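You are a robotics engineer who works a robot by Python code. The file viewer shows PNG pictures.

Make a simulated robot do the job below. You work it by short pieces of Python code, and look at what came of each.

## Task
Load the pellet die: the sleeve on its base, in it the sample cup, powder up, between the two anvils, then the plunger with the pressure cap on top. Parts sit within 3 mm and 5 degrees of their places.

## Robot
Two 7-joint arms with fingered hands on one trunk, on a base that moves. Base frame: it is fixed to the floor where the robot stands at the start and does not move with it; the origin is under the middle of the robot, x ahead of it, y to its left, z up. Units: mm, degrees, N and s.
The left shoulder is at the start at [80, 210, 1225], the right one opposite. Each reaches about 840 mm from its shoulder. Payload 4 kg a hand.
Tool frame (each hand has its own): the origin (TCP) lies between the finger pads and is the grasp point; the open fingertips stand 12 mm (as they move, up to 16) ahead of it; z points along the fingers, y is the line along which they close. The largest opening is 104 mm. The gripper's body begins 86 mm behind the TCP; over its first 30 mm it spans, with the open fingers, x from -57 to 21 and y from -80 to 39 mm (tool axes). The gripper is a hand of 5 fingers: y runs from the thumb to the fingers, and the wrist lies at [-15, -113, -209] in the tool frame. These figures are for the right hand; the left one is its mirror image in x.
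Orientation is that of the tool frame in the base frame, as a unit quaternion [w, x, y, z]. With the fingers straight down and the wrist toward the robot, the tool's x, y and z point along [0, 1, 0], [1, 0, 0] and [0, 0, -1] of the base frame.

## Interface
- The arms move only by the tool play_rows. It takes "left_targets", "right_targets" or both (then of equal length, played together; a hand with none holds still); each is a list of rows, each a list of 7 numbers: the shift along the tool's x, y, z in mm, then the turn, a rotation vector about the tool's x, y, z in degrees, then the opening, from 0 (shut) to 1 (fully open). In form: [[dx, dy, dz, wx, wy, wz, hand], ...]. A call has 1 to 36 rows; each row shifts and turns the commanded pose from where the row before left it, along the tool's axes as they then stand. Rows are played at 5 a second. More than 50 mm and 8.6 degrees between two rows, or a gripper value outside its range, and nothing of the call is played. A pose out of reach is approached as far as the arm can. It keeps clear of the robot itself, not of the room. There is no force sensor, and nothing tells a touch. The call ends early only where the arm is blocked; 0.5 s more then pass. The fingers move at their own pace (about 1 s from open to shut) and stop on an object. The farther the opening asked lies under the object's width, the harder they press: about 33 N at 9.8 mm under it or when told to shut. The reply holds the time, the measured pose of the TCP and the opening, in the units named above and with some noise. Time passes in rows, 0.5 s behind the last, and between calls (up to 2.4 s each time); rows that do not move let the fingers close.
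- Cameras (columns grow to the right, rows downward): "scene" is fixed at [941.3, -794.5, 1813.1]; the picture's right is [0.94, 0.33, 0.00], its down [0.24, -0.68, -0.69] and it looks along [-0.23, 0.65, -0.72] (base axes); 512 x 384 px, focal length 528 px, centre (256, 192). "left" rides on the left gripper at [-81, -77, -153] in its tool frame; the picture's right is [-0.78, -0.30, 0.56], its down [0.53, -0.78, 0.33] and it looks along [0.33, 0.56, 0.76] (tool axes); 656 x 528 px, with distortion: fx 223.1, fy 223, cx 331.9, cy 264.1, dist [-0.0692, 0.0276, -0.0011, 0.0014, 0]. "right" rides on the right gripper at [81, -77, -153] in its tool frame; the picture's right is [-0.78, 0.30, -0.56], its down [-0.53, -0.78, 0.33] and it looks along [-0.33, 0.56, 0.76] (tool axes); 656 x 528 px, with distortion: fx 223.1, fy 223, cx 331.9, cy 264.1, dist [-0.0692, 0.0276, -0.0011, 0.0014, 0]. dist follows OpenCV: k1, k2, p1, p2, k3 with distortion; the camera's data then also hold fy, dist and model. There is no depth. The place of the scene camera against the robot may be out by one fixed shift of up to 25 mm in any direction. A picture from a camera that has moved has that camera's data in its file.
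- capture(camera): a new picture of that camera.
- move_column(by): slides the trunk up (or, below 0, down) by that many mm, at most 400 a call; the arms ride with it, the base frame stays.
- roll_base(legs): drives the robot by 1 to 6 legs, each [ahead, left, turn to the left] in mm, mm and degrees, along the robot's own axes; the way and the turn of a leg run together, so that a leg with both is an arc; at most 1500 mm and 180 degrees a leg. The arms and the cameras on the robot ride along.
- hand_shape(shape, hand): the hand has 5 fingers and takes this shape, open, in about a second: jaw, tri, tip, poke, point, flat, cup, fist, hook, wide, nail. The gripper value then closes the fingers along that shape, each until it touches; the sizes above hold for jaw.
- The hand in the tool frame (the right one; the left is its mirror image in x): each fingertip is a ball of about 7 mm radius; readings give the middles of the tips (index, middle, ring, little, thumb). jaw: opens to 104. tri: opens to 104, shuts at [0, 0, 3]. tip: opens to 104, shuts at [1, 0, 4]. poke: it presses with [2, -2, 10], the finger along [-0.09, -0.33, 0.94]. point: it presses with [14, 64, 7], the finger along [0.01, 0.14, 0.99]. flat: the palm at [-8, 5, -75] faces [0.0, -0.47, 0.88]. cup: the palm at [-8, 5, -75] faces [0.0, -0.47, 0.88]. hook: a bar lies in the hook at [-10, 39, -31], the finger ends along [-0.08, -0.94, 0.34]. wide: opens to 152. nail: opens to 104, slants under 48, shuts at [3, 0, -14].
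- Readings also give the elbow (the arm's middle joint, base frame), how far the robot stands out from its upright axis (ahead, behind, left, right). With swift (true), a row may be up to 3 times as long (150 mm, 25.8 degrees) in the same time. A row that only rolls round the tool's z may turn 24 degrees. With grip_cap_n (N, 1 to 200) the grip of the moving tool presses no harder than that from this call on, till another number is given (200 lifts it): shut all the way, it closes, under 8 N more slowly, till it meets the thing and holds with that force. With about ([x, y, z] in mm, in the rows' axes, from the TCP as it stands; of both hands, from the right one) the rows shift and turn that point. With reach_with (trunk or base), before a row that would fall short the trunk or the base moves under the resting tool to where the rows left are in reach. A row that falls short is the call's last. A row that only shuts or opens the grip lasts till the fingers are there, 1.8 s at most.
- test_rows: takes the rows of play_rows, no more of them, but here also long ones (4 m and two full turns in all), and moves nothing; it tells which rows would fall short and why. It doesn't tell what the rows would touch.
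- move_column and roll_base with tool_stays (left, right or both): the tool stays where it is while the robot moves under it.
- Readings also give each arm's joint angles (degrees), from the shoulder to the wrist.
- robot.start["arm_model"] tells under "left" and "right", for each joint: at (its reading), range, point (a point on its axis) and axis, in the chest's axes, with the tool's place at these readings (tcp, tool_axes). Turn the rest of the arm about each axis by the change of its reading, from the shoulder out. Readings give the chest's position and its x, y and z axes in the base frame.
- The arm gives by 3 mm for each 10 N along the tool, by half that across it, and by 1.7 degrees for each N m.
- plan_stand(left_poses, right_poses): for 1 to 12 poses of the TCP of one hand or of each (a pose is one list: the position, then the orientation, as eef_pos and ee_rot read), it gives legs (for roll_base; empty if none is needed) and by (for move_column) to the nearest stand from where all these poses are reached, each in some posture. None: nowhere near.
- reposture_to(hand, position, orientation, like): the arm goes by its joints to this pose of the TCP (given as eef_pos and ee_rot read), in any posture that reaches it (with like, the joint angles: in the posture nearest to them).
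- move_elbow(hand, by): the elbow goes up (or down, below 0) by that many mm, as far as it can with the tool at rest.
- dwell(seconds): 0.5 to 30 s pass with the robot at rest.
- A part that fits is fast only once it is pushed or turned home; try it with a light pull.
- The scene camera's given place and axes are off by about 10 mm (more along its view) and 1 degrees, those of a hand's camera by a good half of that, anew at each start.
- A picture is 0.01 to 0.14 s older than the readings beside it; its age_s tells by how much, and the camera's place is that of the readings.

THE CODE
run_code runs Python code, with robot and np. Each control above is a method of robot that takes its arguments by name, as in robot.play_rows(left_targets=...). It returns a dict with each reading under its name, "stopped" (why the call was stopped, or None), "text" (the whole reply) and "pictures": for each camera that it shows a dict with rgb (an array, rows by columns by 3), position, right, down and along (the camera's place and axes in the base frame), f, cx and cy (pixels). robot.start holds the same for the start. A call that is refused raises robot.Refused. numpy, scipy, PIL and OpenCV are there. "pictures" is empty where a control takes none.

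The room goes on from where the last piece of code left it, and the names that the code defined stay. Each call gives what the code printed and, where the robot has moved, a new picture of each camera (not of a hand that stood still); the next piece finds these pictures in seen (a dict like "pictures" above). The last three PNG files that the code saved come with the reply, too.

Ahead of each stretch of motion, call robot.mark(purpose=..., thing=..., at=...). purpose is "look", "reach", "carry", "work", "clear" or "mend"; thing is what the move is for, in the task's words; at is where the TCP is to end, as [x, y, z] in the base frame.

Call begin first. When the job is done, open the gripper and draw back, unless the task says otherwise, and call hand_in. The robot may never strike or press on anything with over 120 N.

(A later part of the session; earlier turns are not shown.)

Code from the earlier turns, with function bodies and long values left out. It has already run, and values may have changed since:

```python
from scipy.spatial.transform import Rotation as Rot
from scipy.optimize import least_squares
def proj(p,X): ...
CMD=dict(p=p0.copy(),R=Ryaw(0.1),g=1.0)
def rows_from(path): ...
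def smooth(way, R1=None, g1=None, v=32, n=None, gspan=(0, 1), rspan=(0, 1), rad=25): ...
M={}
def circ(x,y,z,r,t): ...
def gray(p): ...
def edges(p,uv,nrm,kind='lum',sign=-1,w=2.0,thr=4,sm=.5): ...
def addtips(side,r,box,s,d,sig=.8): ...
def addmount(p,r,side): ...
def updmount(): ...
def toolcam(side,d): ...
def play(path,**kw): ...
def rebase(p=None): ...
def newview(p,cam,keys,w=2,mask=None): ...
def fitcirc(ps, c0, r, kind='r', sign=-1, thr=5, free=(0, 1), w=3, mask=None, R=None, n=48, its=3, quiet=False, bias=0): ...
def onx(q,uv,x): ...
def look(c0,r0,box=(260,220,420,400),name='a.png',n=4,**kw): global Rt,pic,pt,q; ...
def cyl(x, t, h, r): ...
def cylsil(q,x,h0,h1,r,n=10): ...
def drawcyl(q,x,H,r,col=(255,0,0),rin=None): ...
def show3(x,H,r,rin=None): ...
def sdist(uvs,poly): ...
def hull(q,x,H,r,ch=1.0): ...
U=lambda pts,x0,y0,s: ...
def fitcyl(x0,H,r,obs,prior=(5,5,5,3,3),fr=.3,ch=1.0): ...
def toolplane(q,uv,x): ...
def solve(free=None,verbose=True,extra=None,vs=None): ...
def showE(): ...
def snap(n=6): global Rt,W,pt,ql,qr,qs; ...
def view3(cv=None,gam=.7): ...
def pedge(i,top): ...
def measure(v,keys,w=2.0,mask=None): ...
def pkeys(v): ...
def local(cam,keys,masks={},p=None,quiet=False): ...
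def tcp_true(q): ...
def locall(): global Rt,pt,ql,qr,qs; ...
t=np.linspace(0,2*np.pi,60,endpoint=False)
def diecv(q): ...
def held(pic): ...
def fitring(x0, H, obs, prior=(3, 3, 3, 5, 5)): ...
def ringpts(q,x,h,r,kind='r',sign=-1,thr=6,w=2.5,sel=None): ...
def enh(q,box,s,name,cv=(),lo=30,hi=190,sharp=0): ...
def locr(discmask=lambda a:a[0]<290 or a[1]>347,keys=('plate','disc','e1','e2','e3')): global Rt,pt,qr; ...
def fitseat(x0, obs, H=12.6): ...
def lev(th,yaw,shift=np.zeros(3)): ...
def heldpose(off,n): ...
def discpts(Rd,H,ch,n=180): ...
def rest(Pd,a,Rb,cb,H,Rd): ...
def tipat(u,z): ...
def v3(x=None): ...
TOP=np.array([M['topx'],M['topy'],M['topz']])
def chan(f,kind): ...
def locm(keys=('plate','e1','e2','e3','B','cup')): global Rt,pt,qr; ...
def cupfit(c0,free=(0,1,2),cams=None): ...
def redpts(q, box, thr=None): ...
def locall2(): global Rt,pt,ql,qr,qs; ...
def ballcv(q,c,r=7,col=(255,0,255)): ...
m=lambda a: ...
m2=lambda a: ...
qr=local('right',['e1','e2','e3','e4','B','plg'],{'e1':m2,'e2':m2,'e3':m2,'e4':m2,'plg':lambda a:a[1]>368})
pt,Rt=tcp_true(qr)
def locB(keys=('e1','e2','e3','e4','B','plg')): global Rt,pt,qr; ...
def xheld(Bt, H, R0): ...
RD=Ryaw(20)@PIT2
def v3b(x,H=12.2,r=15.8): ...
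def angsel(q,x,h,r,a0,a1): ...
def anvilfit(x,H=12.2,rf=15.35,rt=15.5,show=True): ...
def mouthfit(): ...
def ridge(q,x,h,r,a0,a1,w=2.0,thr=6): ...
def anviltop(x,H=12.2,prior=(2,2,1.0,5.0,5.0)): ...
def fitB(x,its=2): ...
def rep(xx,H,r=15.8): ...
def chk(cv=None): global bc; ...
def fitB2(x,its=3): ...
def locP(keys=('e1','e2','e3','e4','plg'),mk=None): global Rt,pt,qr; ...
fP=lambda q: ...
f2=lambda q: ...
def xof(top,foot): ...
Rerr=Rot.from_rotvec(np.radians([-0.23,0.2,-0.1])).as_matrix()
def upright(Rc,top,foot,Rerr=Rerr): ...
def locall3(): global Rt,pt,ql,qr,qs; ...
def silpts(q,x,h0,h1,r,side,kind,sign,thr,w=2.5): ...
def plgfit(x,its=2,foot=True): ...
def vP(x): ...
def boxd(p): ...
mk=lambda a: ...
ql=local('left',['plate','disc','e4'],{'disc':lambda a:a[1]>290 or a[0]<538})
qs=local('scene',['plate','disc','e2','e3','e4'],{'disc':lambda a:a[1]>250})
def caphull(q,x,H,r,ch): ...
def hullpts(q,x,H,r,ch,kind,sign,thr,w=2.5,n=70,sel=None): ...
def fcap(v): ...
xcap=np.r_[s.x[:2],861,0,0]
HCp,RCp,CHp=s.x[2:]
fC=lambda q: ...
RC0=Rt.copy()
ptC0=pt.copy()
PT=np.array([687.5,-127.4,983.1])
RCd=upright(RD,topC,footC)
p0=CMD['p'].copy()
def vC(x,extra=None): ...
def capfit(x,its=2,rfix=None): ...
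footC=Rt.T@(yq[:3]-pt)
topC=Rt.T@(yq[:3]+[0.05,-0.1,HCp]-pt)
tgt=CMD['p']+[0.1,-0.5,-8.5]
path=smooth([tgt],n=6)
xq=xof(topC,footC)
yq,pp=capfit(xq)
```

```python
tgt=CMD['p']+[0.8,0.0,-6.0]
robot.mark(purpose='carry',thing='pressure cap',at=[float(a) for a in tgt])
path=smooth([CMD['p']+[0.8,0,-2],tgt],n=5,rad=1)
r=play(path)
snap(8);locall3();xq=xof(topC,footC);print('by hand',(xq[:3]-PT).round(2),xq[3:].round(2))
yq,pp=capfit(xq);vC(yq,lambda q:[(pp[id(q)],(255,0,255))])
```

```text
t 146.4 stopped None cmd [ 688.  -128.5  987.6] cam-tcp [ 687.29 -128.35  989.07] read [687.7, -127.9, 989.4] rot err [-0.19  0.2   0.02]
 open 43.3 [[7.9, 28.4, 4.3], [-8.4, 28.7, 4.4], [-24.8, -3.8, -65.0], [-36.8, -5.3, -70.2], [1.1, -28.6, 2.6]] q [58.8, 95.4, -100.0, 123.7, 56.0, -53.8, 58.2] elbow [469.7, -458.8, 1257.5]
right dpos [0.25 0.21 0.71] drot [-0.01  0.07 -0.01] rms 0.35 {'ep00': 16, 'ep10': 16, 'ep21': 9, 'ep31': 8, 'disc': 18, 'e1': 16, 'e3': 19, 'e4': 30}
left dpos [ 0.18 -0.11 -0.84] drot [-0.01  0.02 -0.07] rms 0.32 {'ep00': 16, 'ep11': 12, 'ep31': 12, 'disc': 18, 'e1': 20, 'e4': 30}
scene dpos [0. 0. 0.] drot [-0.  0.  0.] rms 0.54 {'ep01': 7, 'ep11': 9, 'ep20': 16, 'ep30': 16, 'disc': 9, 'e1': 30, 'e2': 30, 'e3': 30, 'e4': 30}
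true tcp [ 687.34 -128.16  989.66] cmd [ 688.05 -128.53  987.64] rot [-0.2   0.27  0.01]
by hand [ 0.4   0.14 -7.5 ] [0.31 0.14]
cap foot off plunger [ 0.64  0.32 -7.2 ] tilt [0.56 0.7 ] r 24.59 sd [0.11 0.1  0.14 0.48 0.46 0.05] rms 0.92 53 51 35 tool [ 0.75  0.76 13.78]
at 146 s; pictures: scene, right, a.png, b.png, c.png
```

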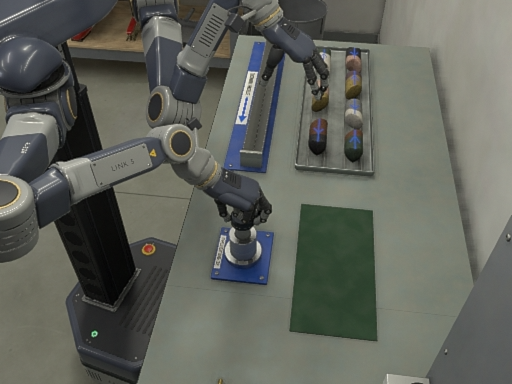

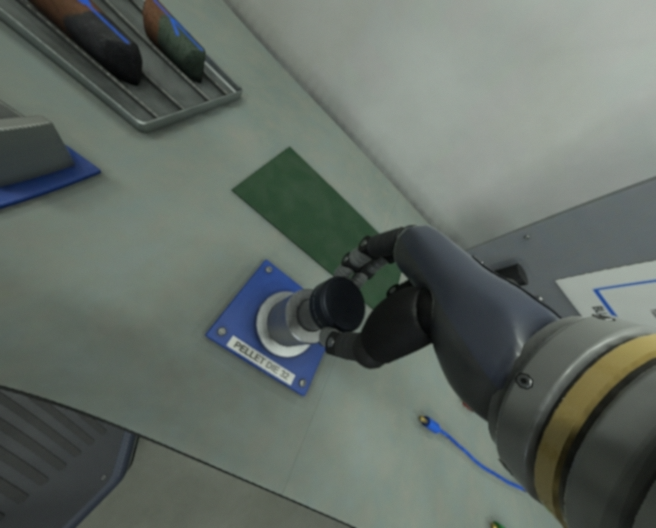

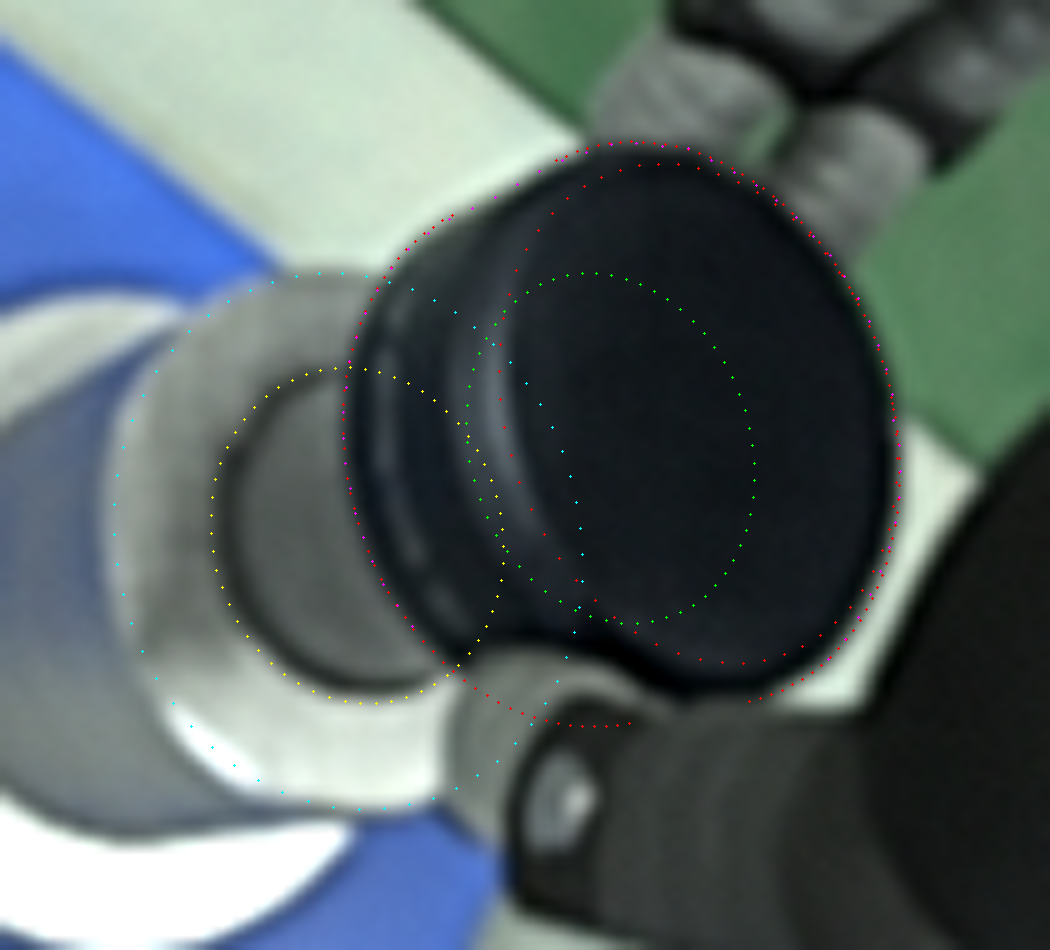

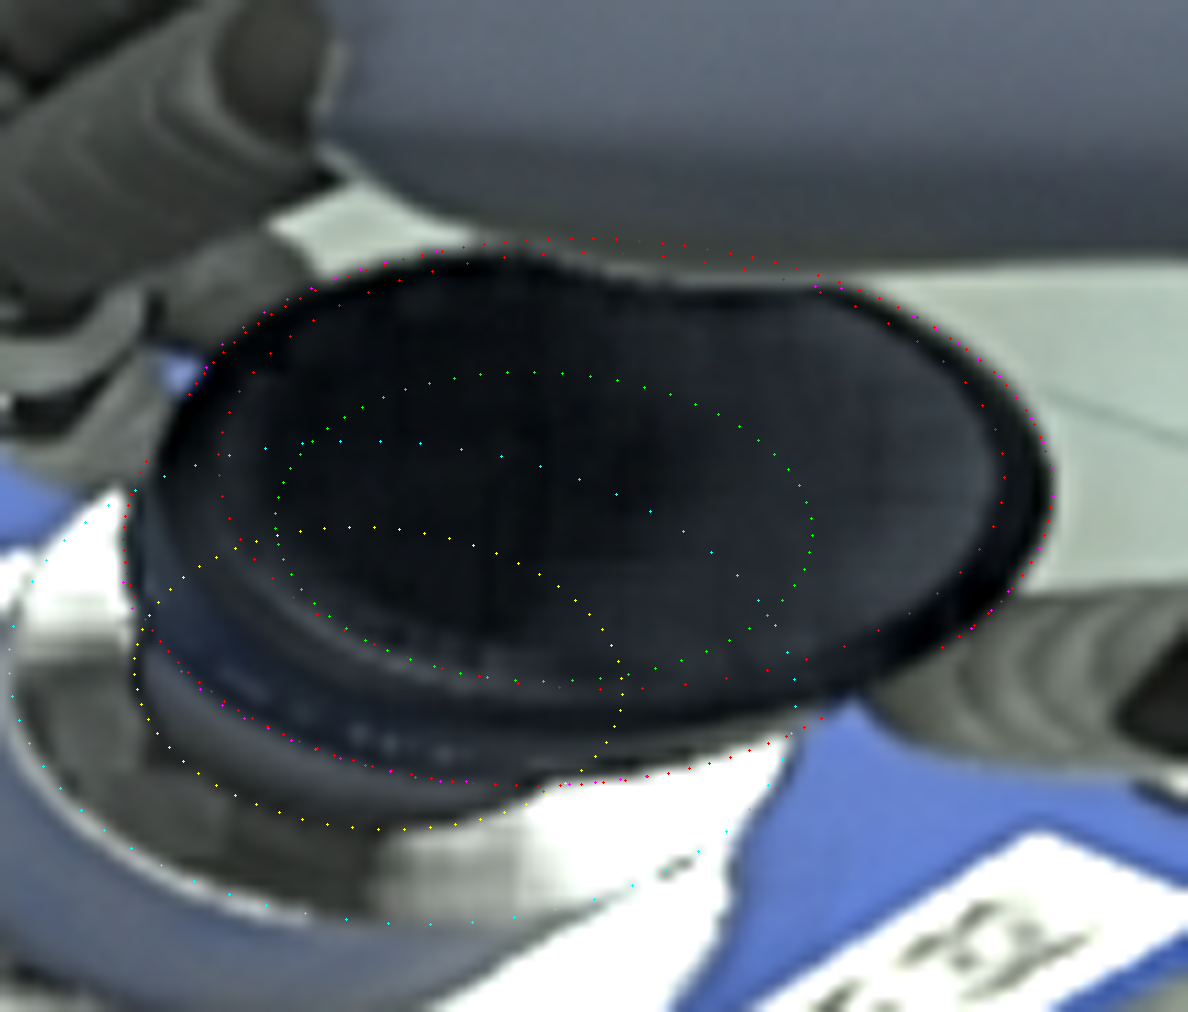

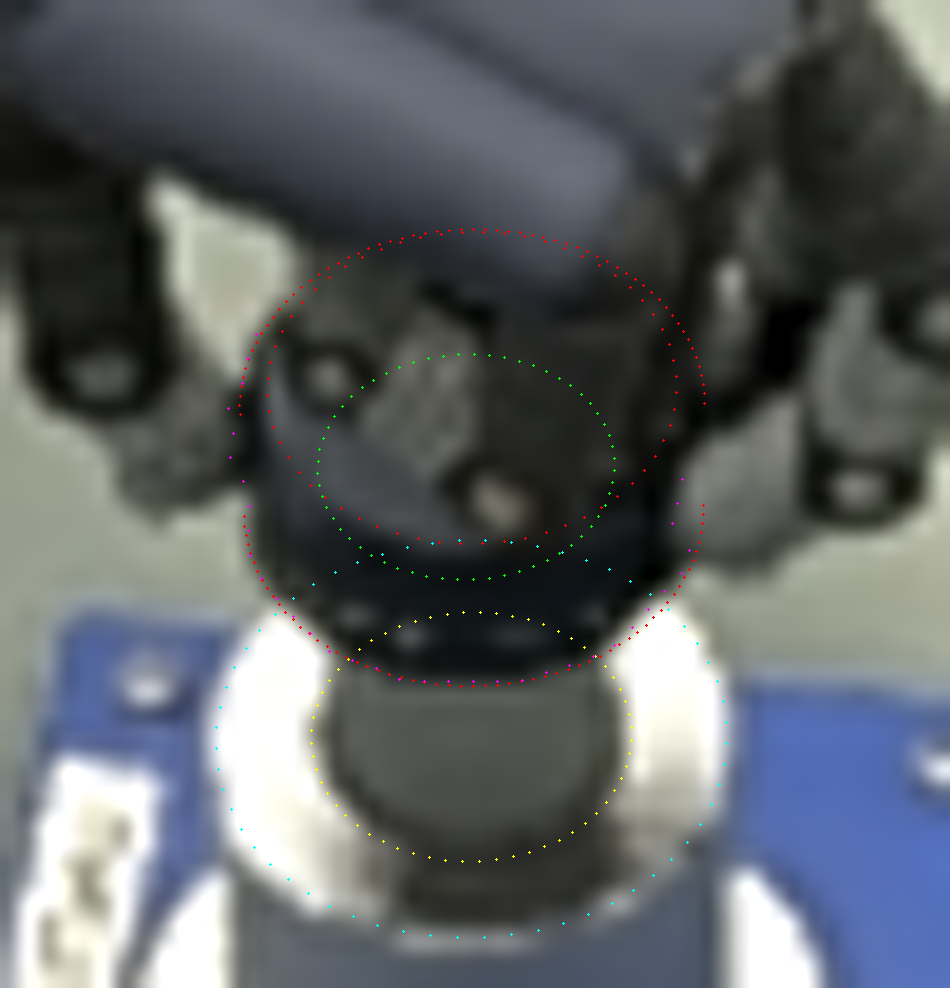

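```python
tgt=CMD['p']+[-0.2,-0.1,-2.6]
robot.mark(purpose='work',thing='pressure cap',at=[float(a) for a in tgt])
path=smooth([tgt],n=3)
r=play(path)
snap(8);locall3();xq=xof(topC,footC);print('by hand',(xq[:3]-PT).round(2),xq[3:].round(2))
yq,pp=capfit(np.r_[yq[:3],0.3,0.3]);vC(yq,lambda q:[(pp[id(q)],(255,0,255))])
```

```text
t 147.2 stopped None cmd [ 687.8 -128.6  985. ] cam-tcp [ 687.45 -128.21  989.02] read [685.4, -128.7, 989.5] rot err [-0.23 -0.03  0.1 ]
 open 43.3 [[7.9, 28.4, 4.3], [-8.4, 28.7, 4.4], [-24.8, -3.8, -65.0], [-36.8, -5.3, -70.2], [1.1, -28.6, 2.6]] q [58.9, 95.2, -100.2, 123.7, 55.6, -53.7, 58.2] elbow [467.2, -458.3, 1255.6]
right dpos [0.43 0.21 0.31] drot [ 0.04  0.15 -0.06] rms 0.36 {'ep00': 16, 'ep10': 16, 'ep21': 9, 'ep31': 8, 'disc': 18, 'e1': 16, 'e3': 19, 'e4': 30}
left dpos [ 0.3  -0.1  -0.79] drot [ 0.    0.01 -0.08] rms 0.34 {'ep00': 16, 'ep11': 12, 'ep31': 12, 'disc': 18, 'e1': 20, 'e4': 30}
scene dpos [-0. -0.  0.] drot [-0.  0.  0.] rms 0.47 {'ep01': 7, 'ep11': 5, 'ep20': 16, 'ep30': 16, 'disc': 9, 'e1': 30, 'e2': 30, 'e3': 30, 'e4': 30}
true tcp [ 687.42 -128.01  989.  ] cmd [ 687.85 -128.63  985.04] rot [-0.19  0.12  0.04]
by hand [ 0.52  0.29 -8.16] [ 0.32 -0.01]
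cap foot off plunger [ 0.6   0.26 -7.22] tilt [0.84 0.72] r 24.62 sd [0.11 0.1  0.14 0.5  0.45 0.04] rms 0.94 53 49 34 tool [ 0.6   0.56 13.14]
at 147 s; pictures: scene, a.png, b.png, c.png
```

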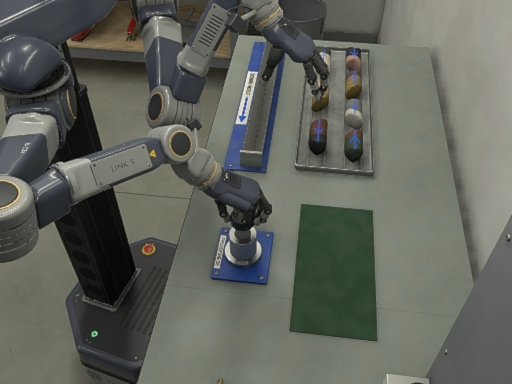

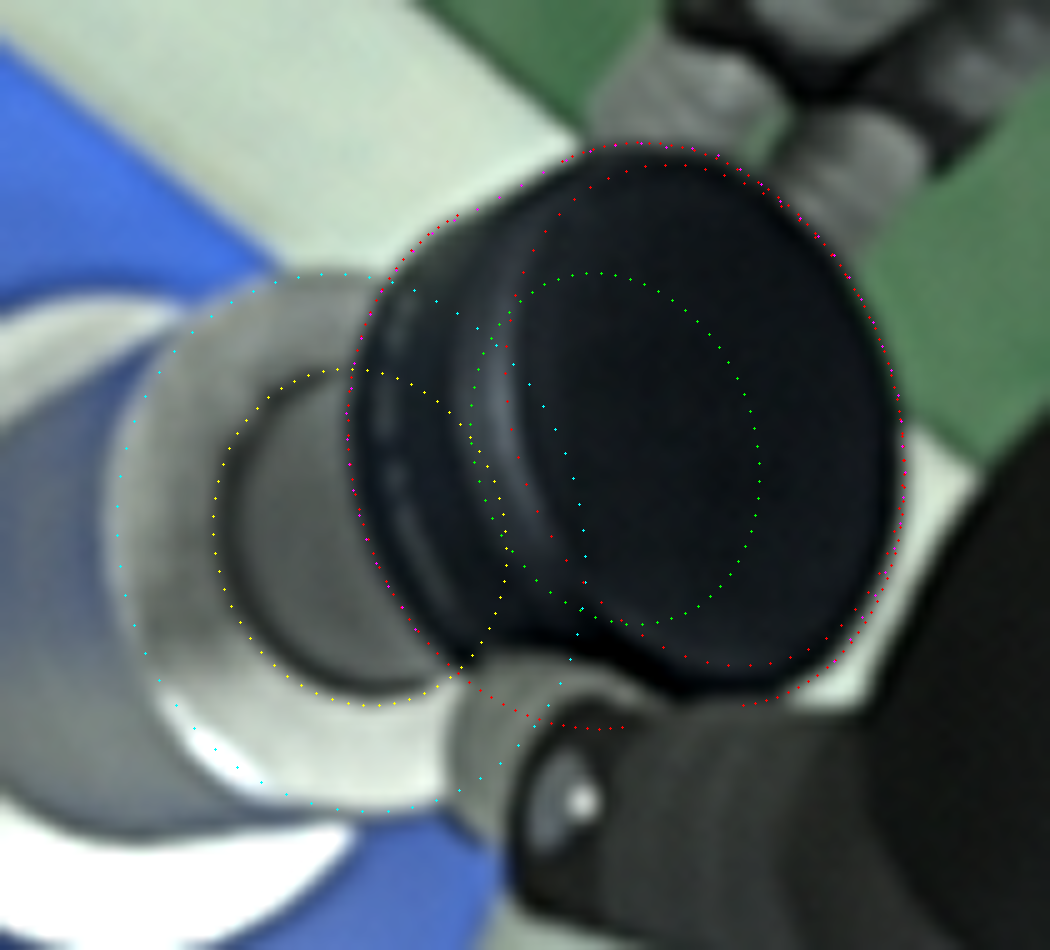

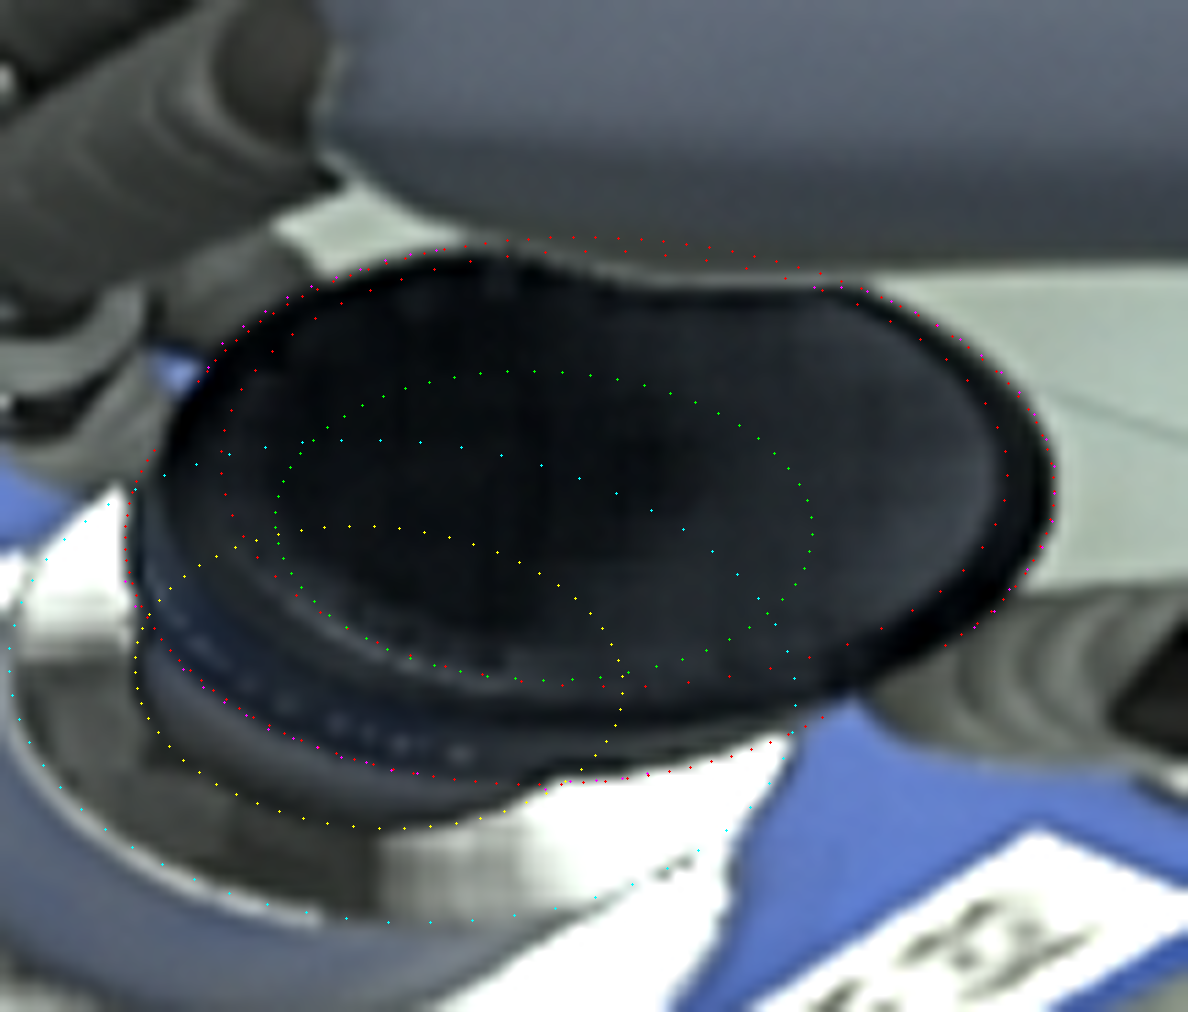

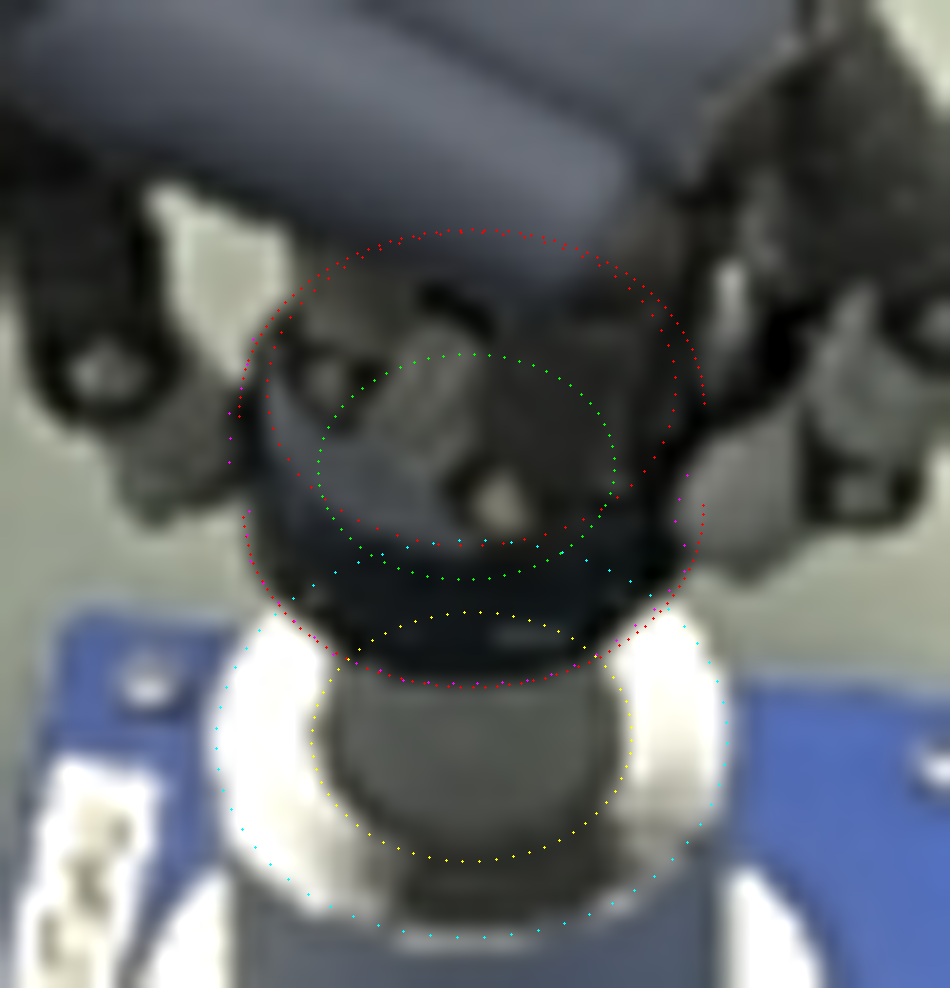

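```python
p1=CMD['p']+[0,0,3.0]
end=np.array([675.,-235.,1065.])
pre=[(p1,CMD['R'],0.37),(p1,CMD['R'],0.62)]
save=dict(CMD);CMD['p']=p1.copy();CMD['g']=0.62
pathE=smooth([p1+[0,0,52],end],g1=1.0,v=26,rad=24,gspan=(0,.7));CMD.update(save)
for q,Q,g in pathE: print(q.round(0),round(g,2))
rr=robot.test_rows(right_targets=rows_from(pre+pathE));print(rr['text'][:200])
if 'every row is in reach' in rr['text']:
    robot.mark(purpose='clear',thing='pressure cap',at=[float(a) for a in end])
    r=play(pre+pathE)
    snap(8)
    ql=local('left',['plate','disc','e1','e4'],{'disc':lambda a:a[1]>290 or a[0]<538,'e1':lambda a:a[0]<520})
    qs=local('scene',['plate','disc','e1','e2','e3','e4'],{'disc':lambda a:a[1]>250})
    f=lambda q:diecv(q)+[(caphull(q,yq,HCp,RCp,CHp),(255,0,0))]
    enh(ql,(500,205,656,335),8,'b.png',f(ql),lo=5,hi=220,sharp=.5);enh(qs,(205,195,280,290),11,'c.png',f(qs),lo=5,hi=220)
```

```text
[ 688. -129.  993.] 0.68
[ 688. -129. 1008.] 0.74
[ 688. -130. 1028.] 0.8
[ 686. -148. 1044.] 0.86
[ 683. -172. 1050.] 0.92
[ 680. -196. 1056.] 0.98
[ 677. -216. 1061.] 1.0
[ 676. -230. 1064.] 1.0
[ 675. -235. 1065.] 1.0
every row is in reach
right fingertips at the last pose, as now bent (base frame): [[698.0, -217.0, 1063.0], [704.0, -232.0, 1063.0], [677.0, -259.0, 1131.0], [679.0, -271.0, 1136.0], [646.0, -243.0, 
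t 151.1 stopped None cmd [ 675. -235. 1065.] cam-tcp [ 675.04 -233.75 1064.97] read [675.2, -233.2, 1066.8] rot err [-0.21  0.16  0.1 ]
 open 101.8 [[9.1, 57.8, 2.6], [-9.3, 58.3, 3.5], [-25.1, -7.1, -56.0], [-36.0, -8.0, -62.5], [-0.3, -59.8, 0.3]] q [84.2, 98.6, -82.0, 121.6, 87.8, -55.8, 22.1] elbow [343.1, -484.7, 1265.3]
left dpos [ 0.18 -0.11 -0.89] drot [ 0.    0.02 -0.08] rms 0.32 {'ep00': 16, 'ep11': 12, 'ep31': 16, 'disc': 18, 'e1': 20, 'e4': 30}
scene dpos [ 0.  0. -0.] drot [-0. -0. -0.] rms 0.6 {'ep01': 5, 'ep11': 11, 'ep20': 16, 'ep30': 16, 'disc': 12, 'e1': 30, 'e2': 30, 'e3': 30, 'e4': 30}
at 151 s; pictures: scene, right, b.png, c.png
```

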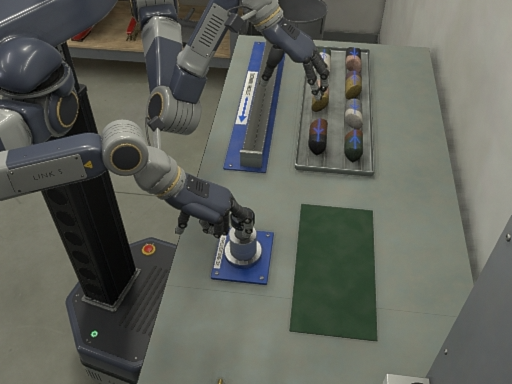

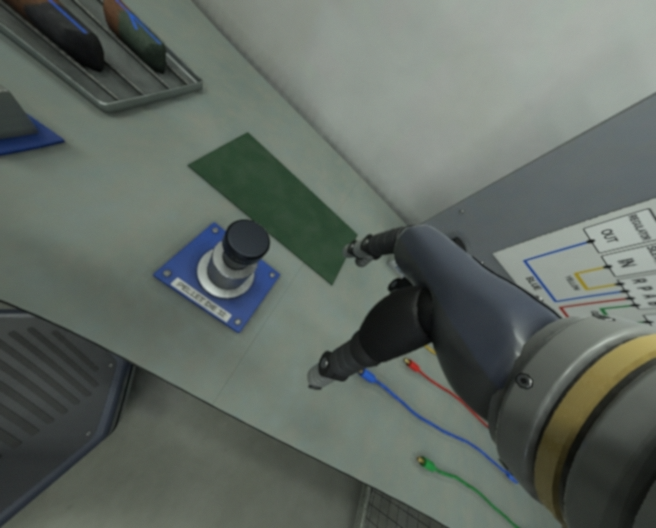

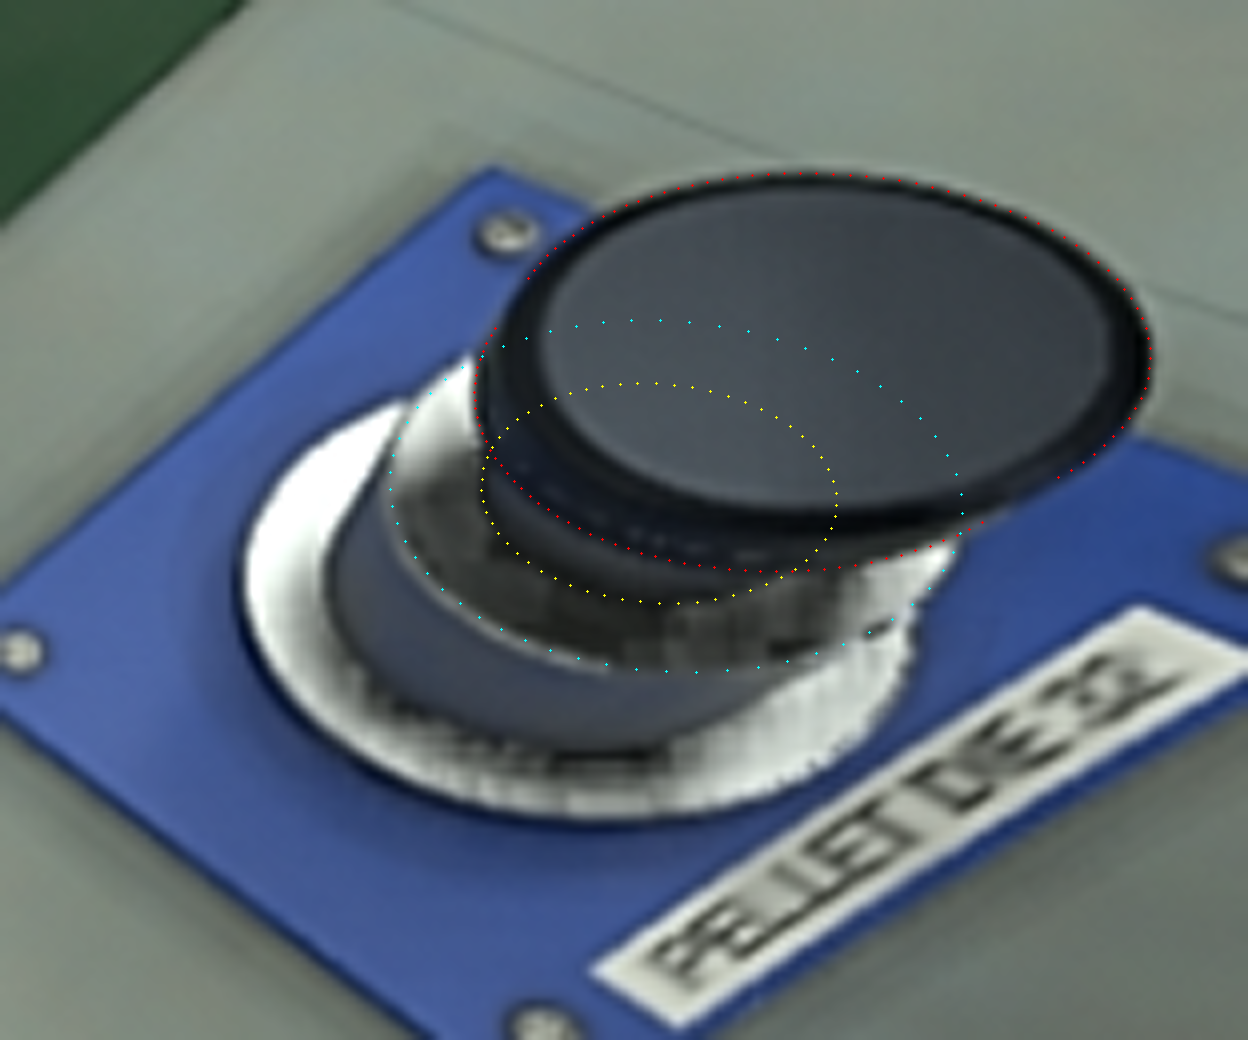

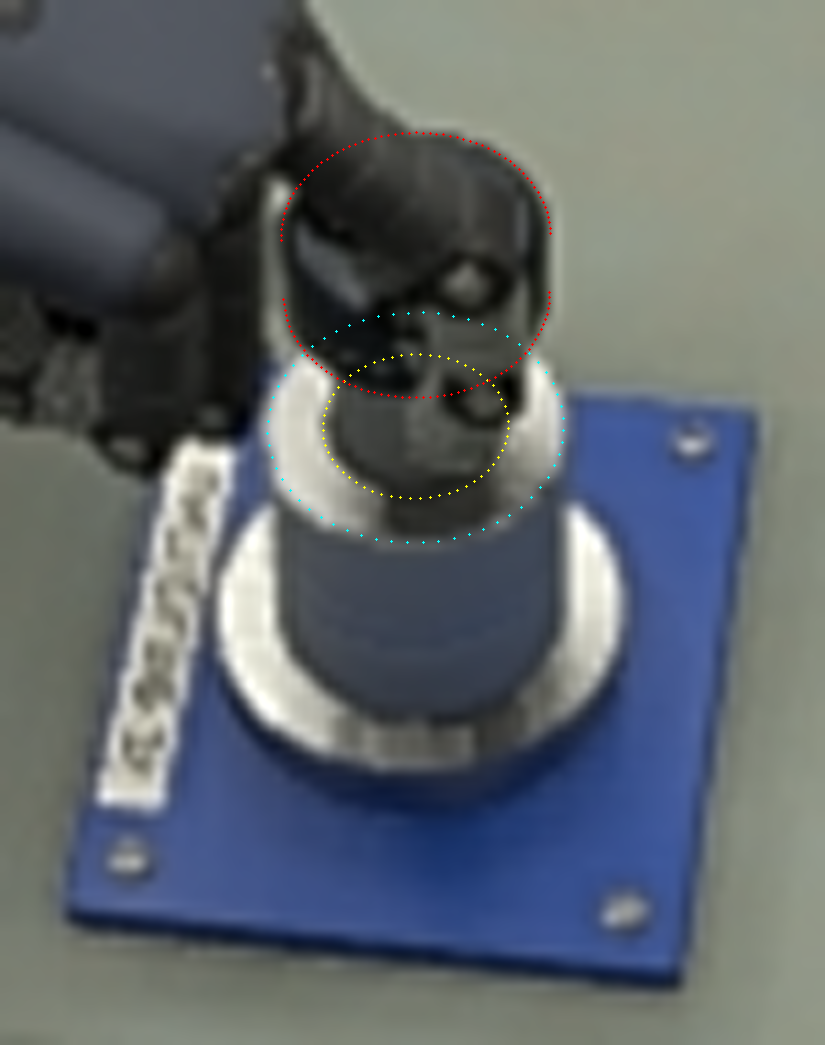

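```python
qr=local('right',['plate','disc','e1','e3','e4'],{'disc':lambda a:a[1]>268 or a[0]<215,'e1':lambda a:a[0]<228 or a[0]>280,'e3':lambda a:a[0]<340})
pr=hullpts(qr,yq,HCp,24.6,CHp,'lum',1,8,2.0);pl=hullpts(ql,yq,HCp,24.6,CHp,'lum',1,8,2.0,n=90)
f=lambda v:np.r_[sdist(pr,caphull(qr,v,HCp,24.6,CHp))/.3,sdist(pl,caphull(ql,v,HCp,24.6,CHp))/.3,v[3:]/5]
s=least_squares(f,yq,loss='soft_l1',jac=lambda v:np.array([(f(v+e)-f(v-e))/.1 for e in np.eye(5)*.05]).T)
print('cap foot off base axis',(s.x[:2]-[M['bossx'],M['bossy']]).round(2),'z',s.x[2].round(1),'tilt',s.x[3:].round(2),len(pr),len(pl))
print('sleeve top off base axis',(TOP[:2]-[M['bossx'],M['bossy']]).round(2),'sleeve height over disc',(TOP[2]-M['discz']).round(1),'on the mat it was',(M['slvz']-860.3).round(1))
g=lambda q:diecv(q)+[(caphull(q,s.x,HCp,24.6,CHp),(255,0,0)),(proj(q,circ(TOP[0],TOP[1],M['discz'],28.7,t)),(0,255,0))]
enh(qr,(175,205,295,320),9,'a.png',g(qr),lo=5,hi=200,sharp=1.)
```

```text
right dpos [0.26 0.41 1.35] drot [-0.1   0.13 -0.07] rms 0.45 {'ep01': 16, 'ep10': 16, 'ep21': 16, 'ep31': 7, 'disc': 22, 'e1': 19, 'e3': 25, 'e4': 30}
cap foot off base axis [ 1.56 -0.2 ] z 975.9 tilt [ 0.22 -1.23] 58 85
sleeve top off base axis [ 0.48 -0.3 ] sleeve height over disc 56.6 on the mat it was 56.3
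at 151 s; pictures: a.png
```

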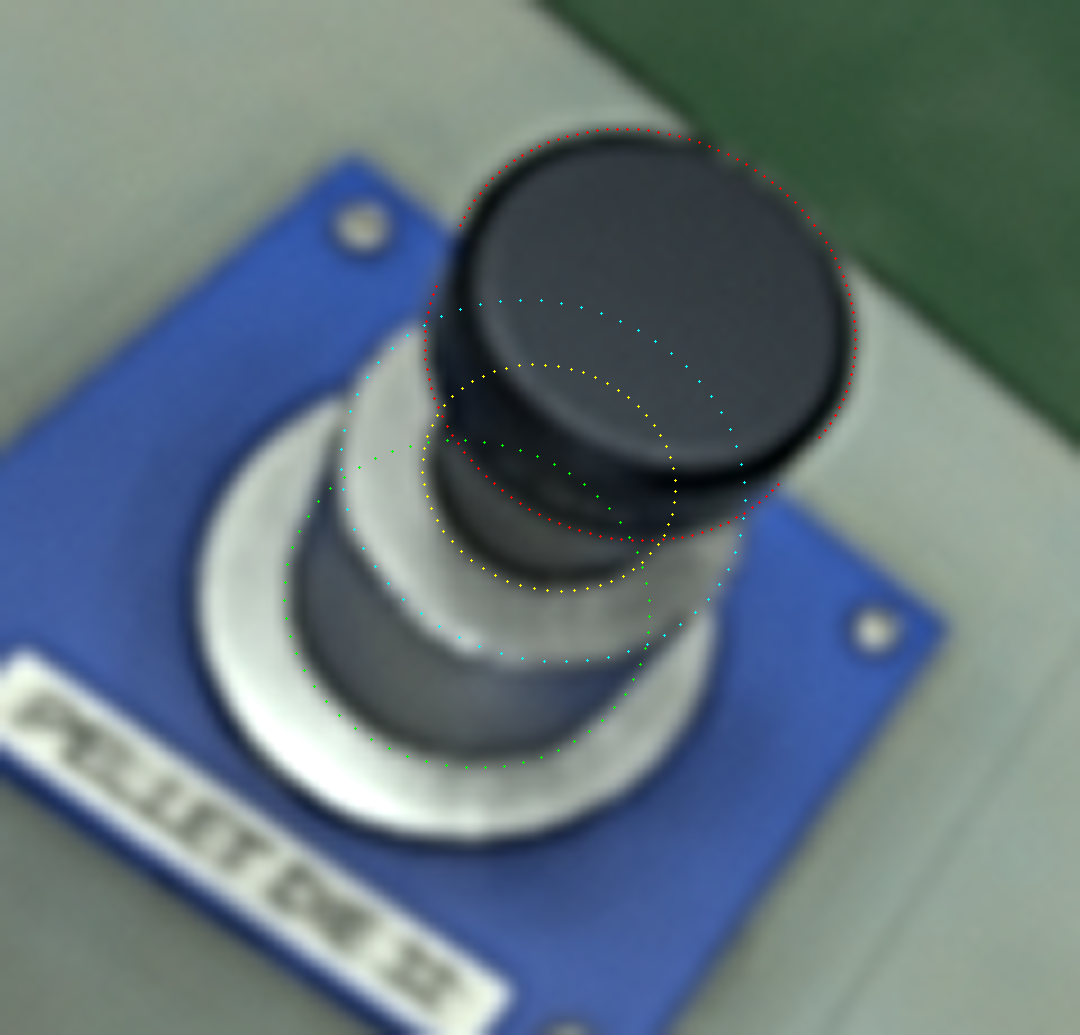

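Request:
hand_in()

```text
Handed in.
```

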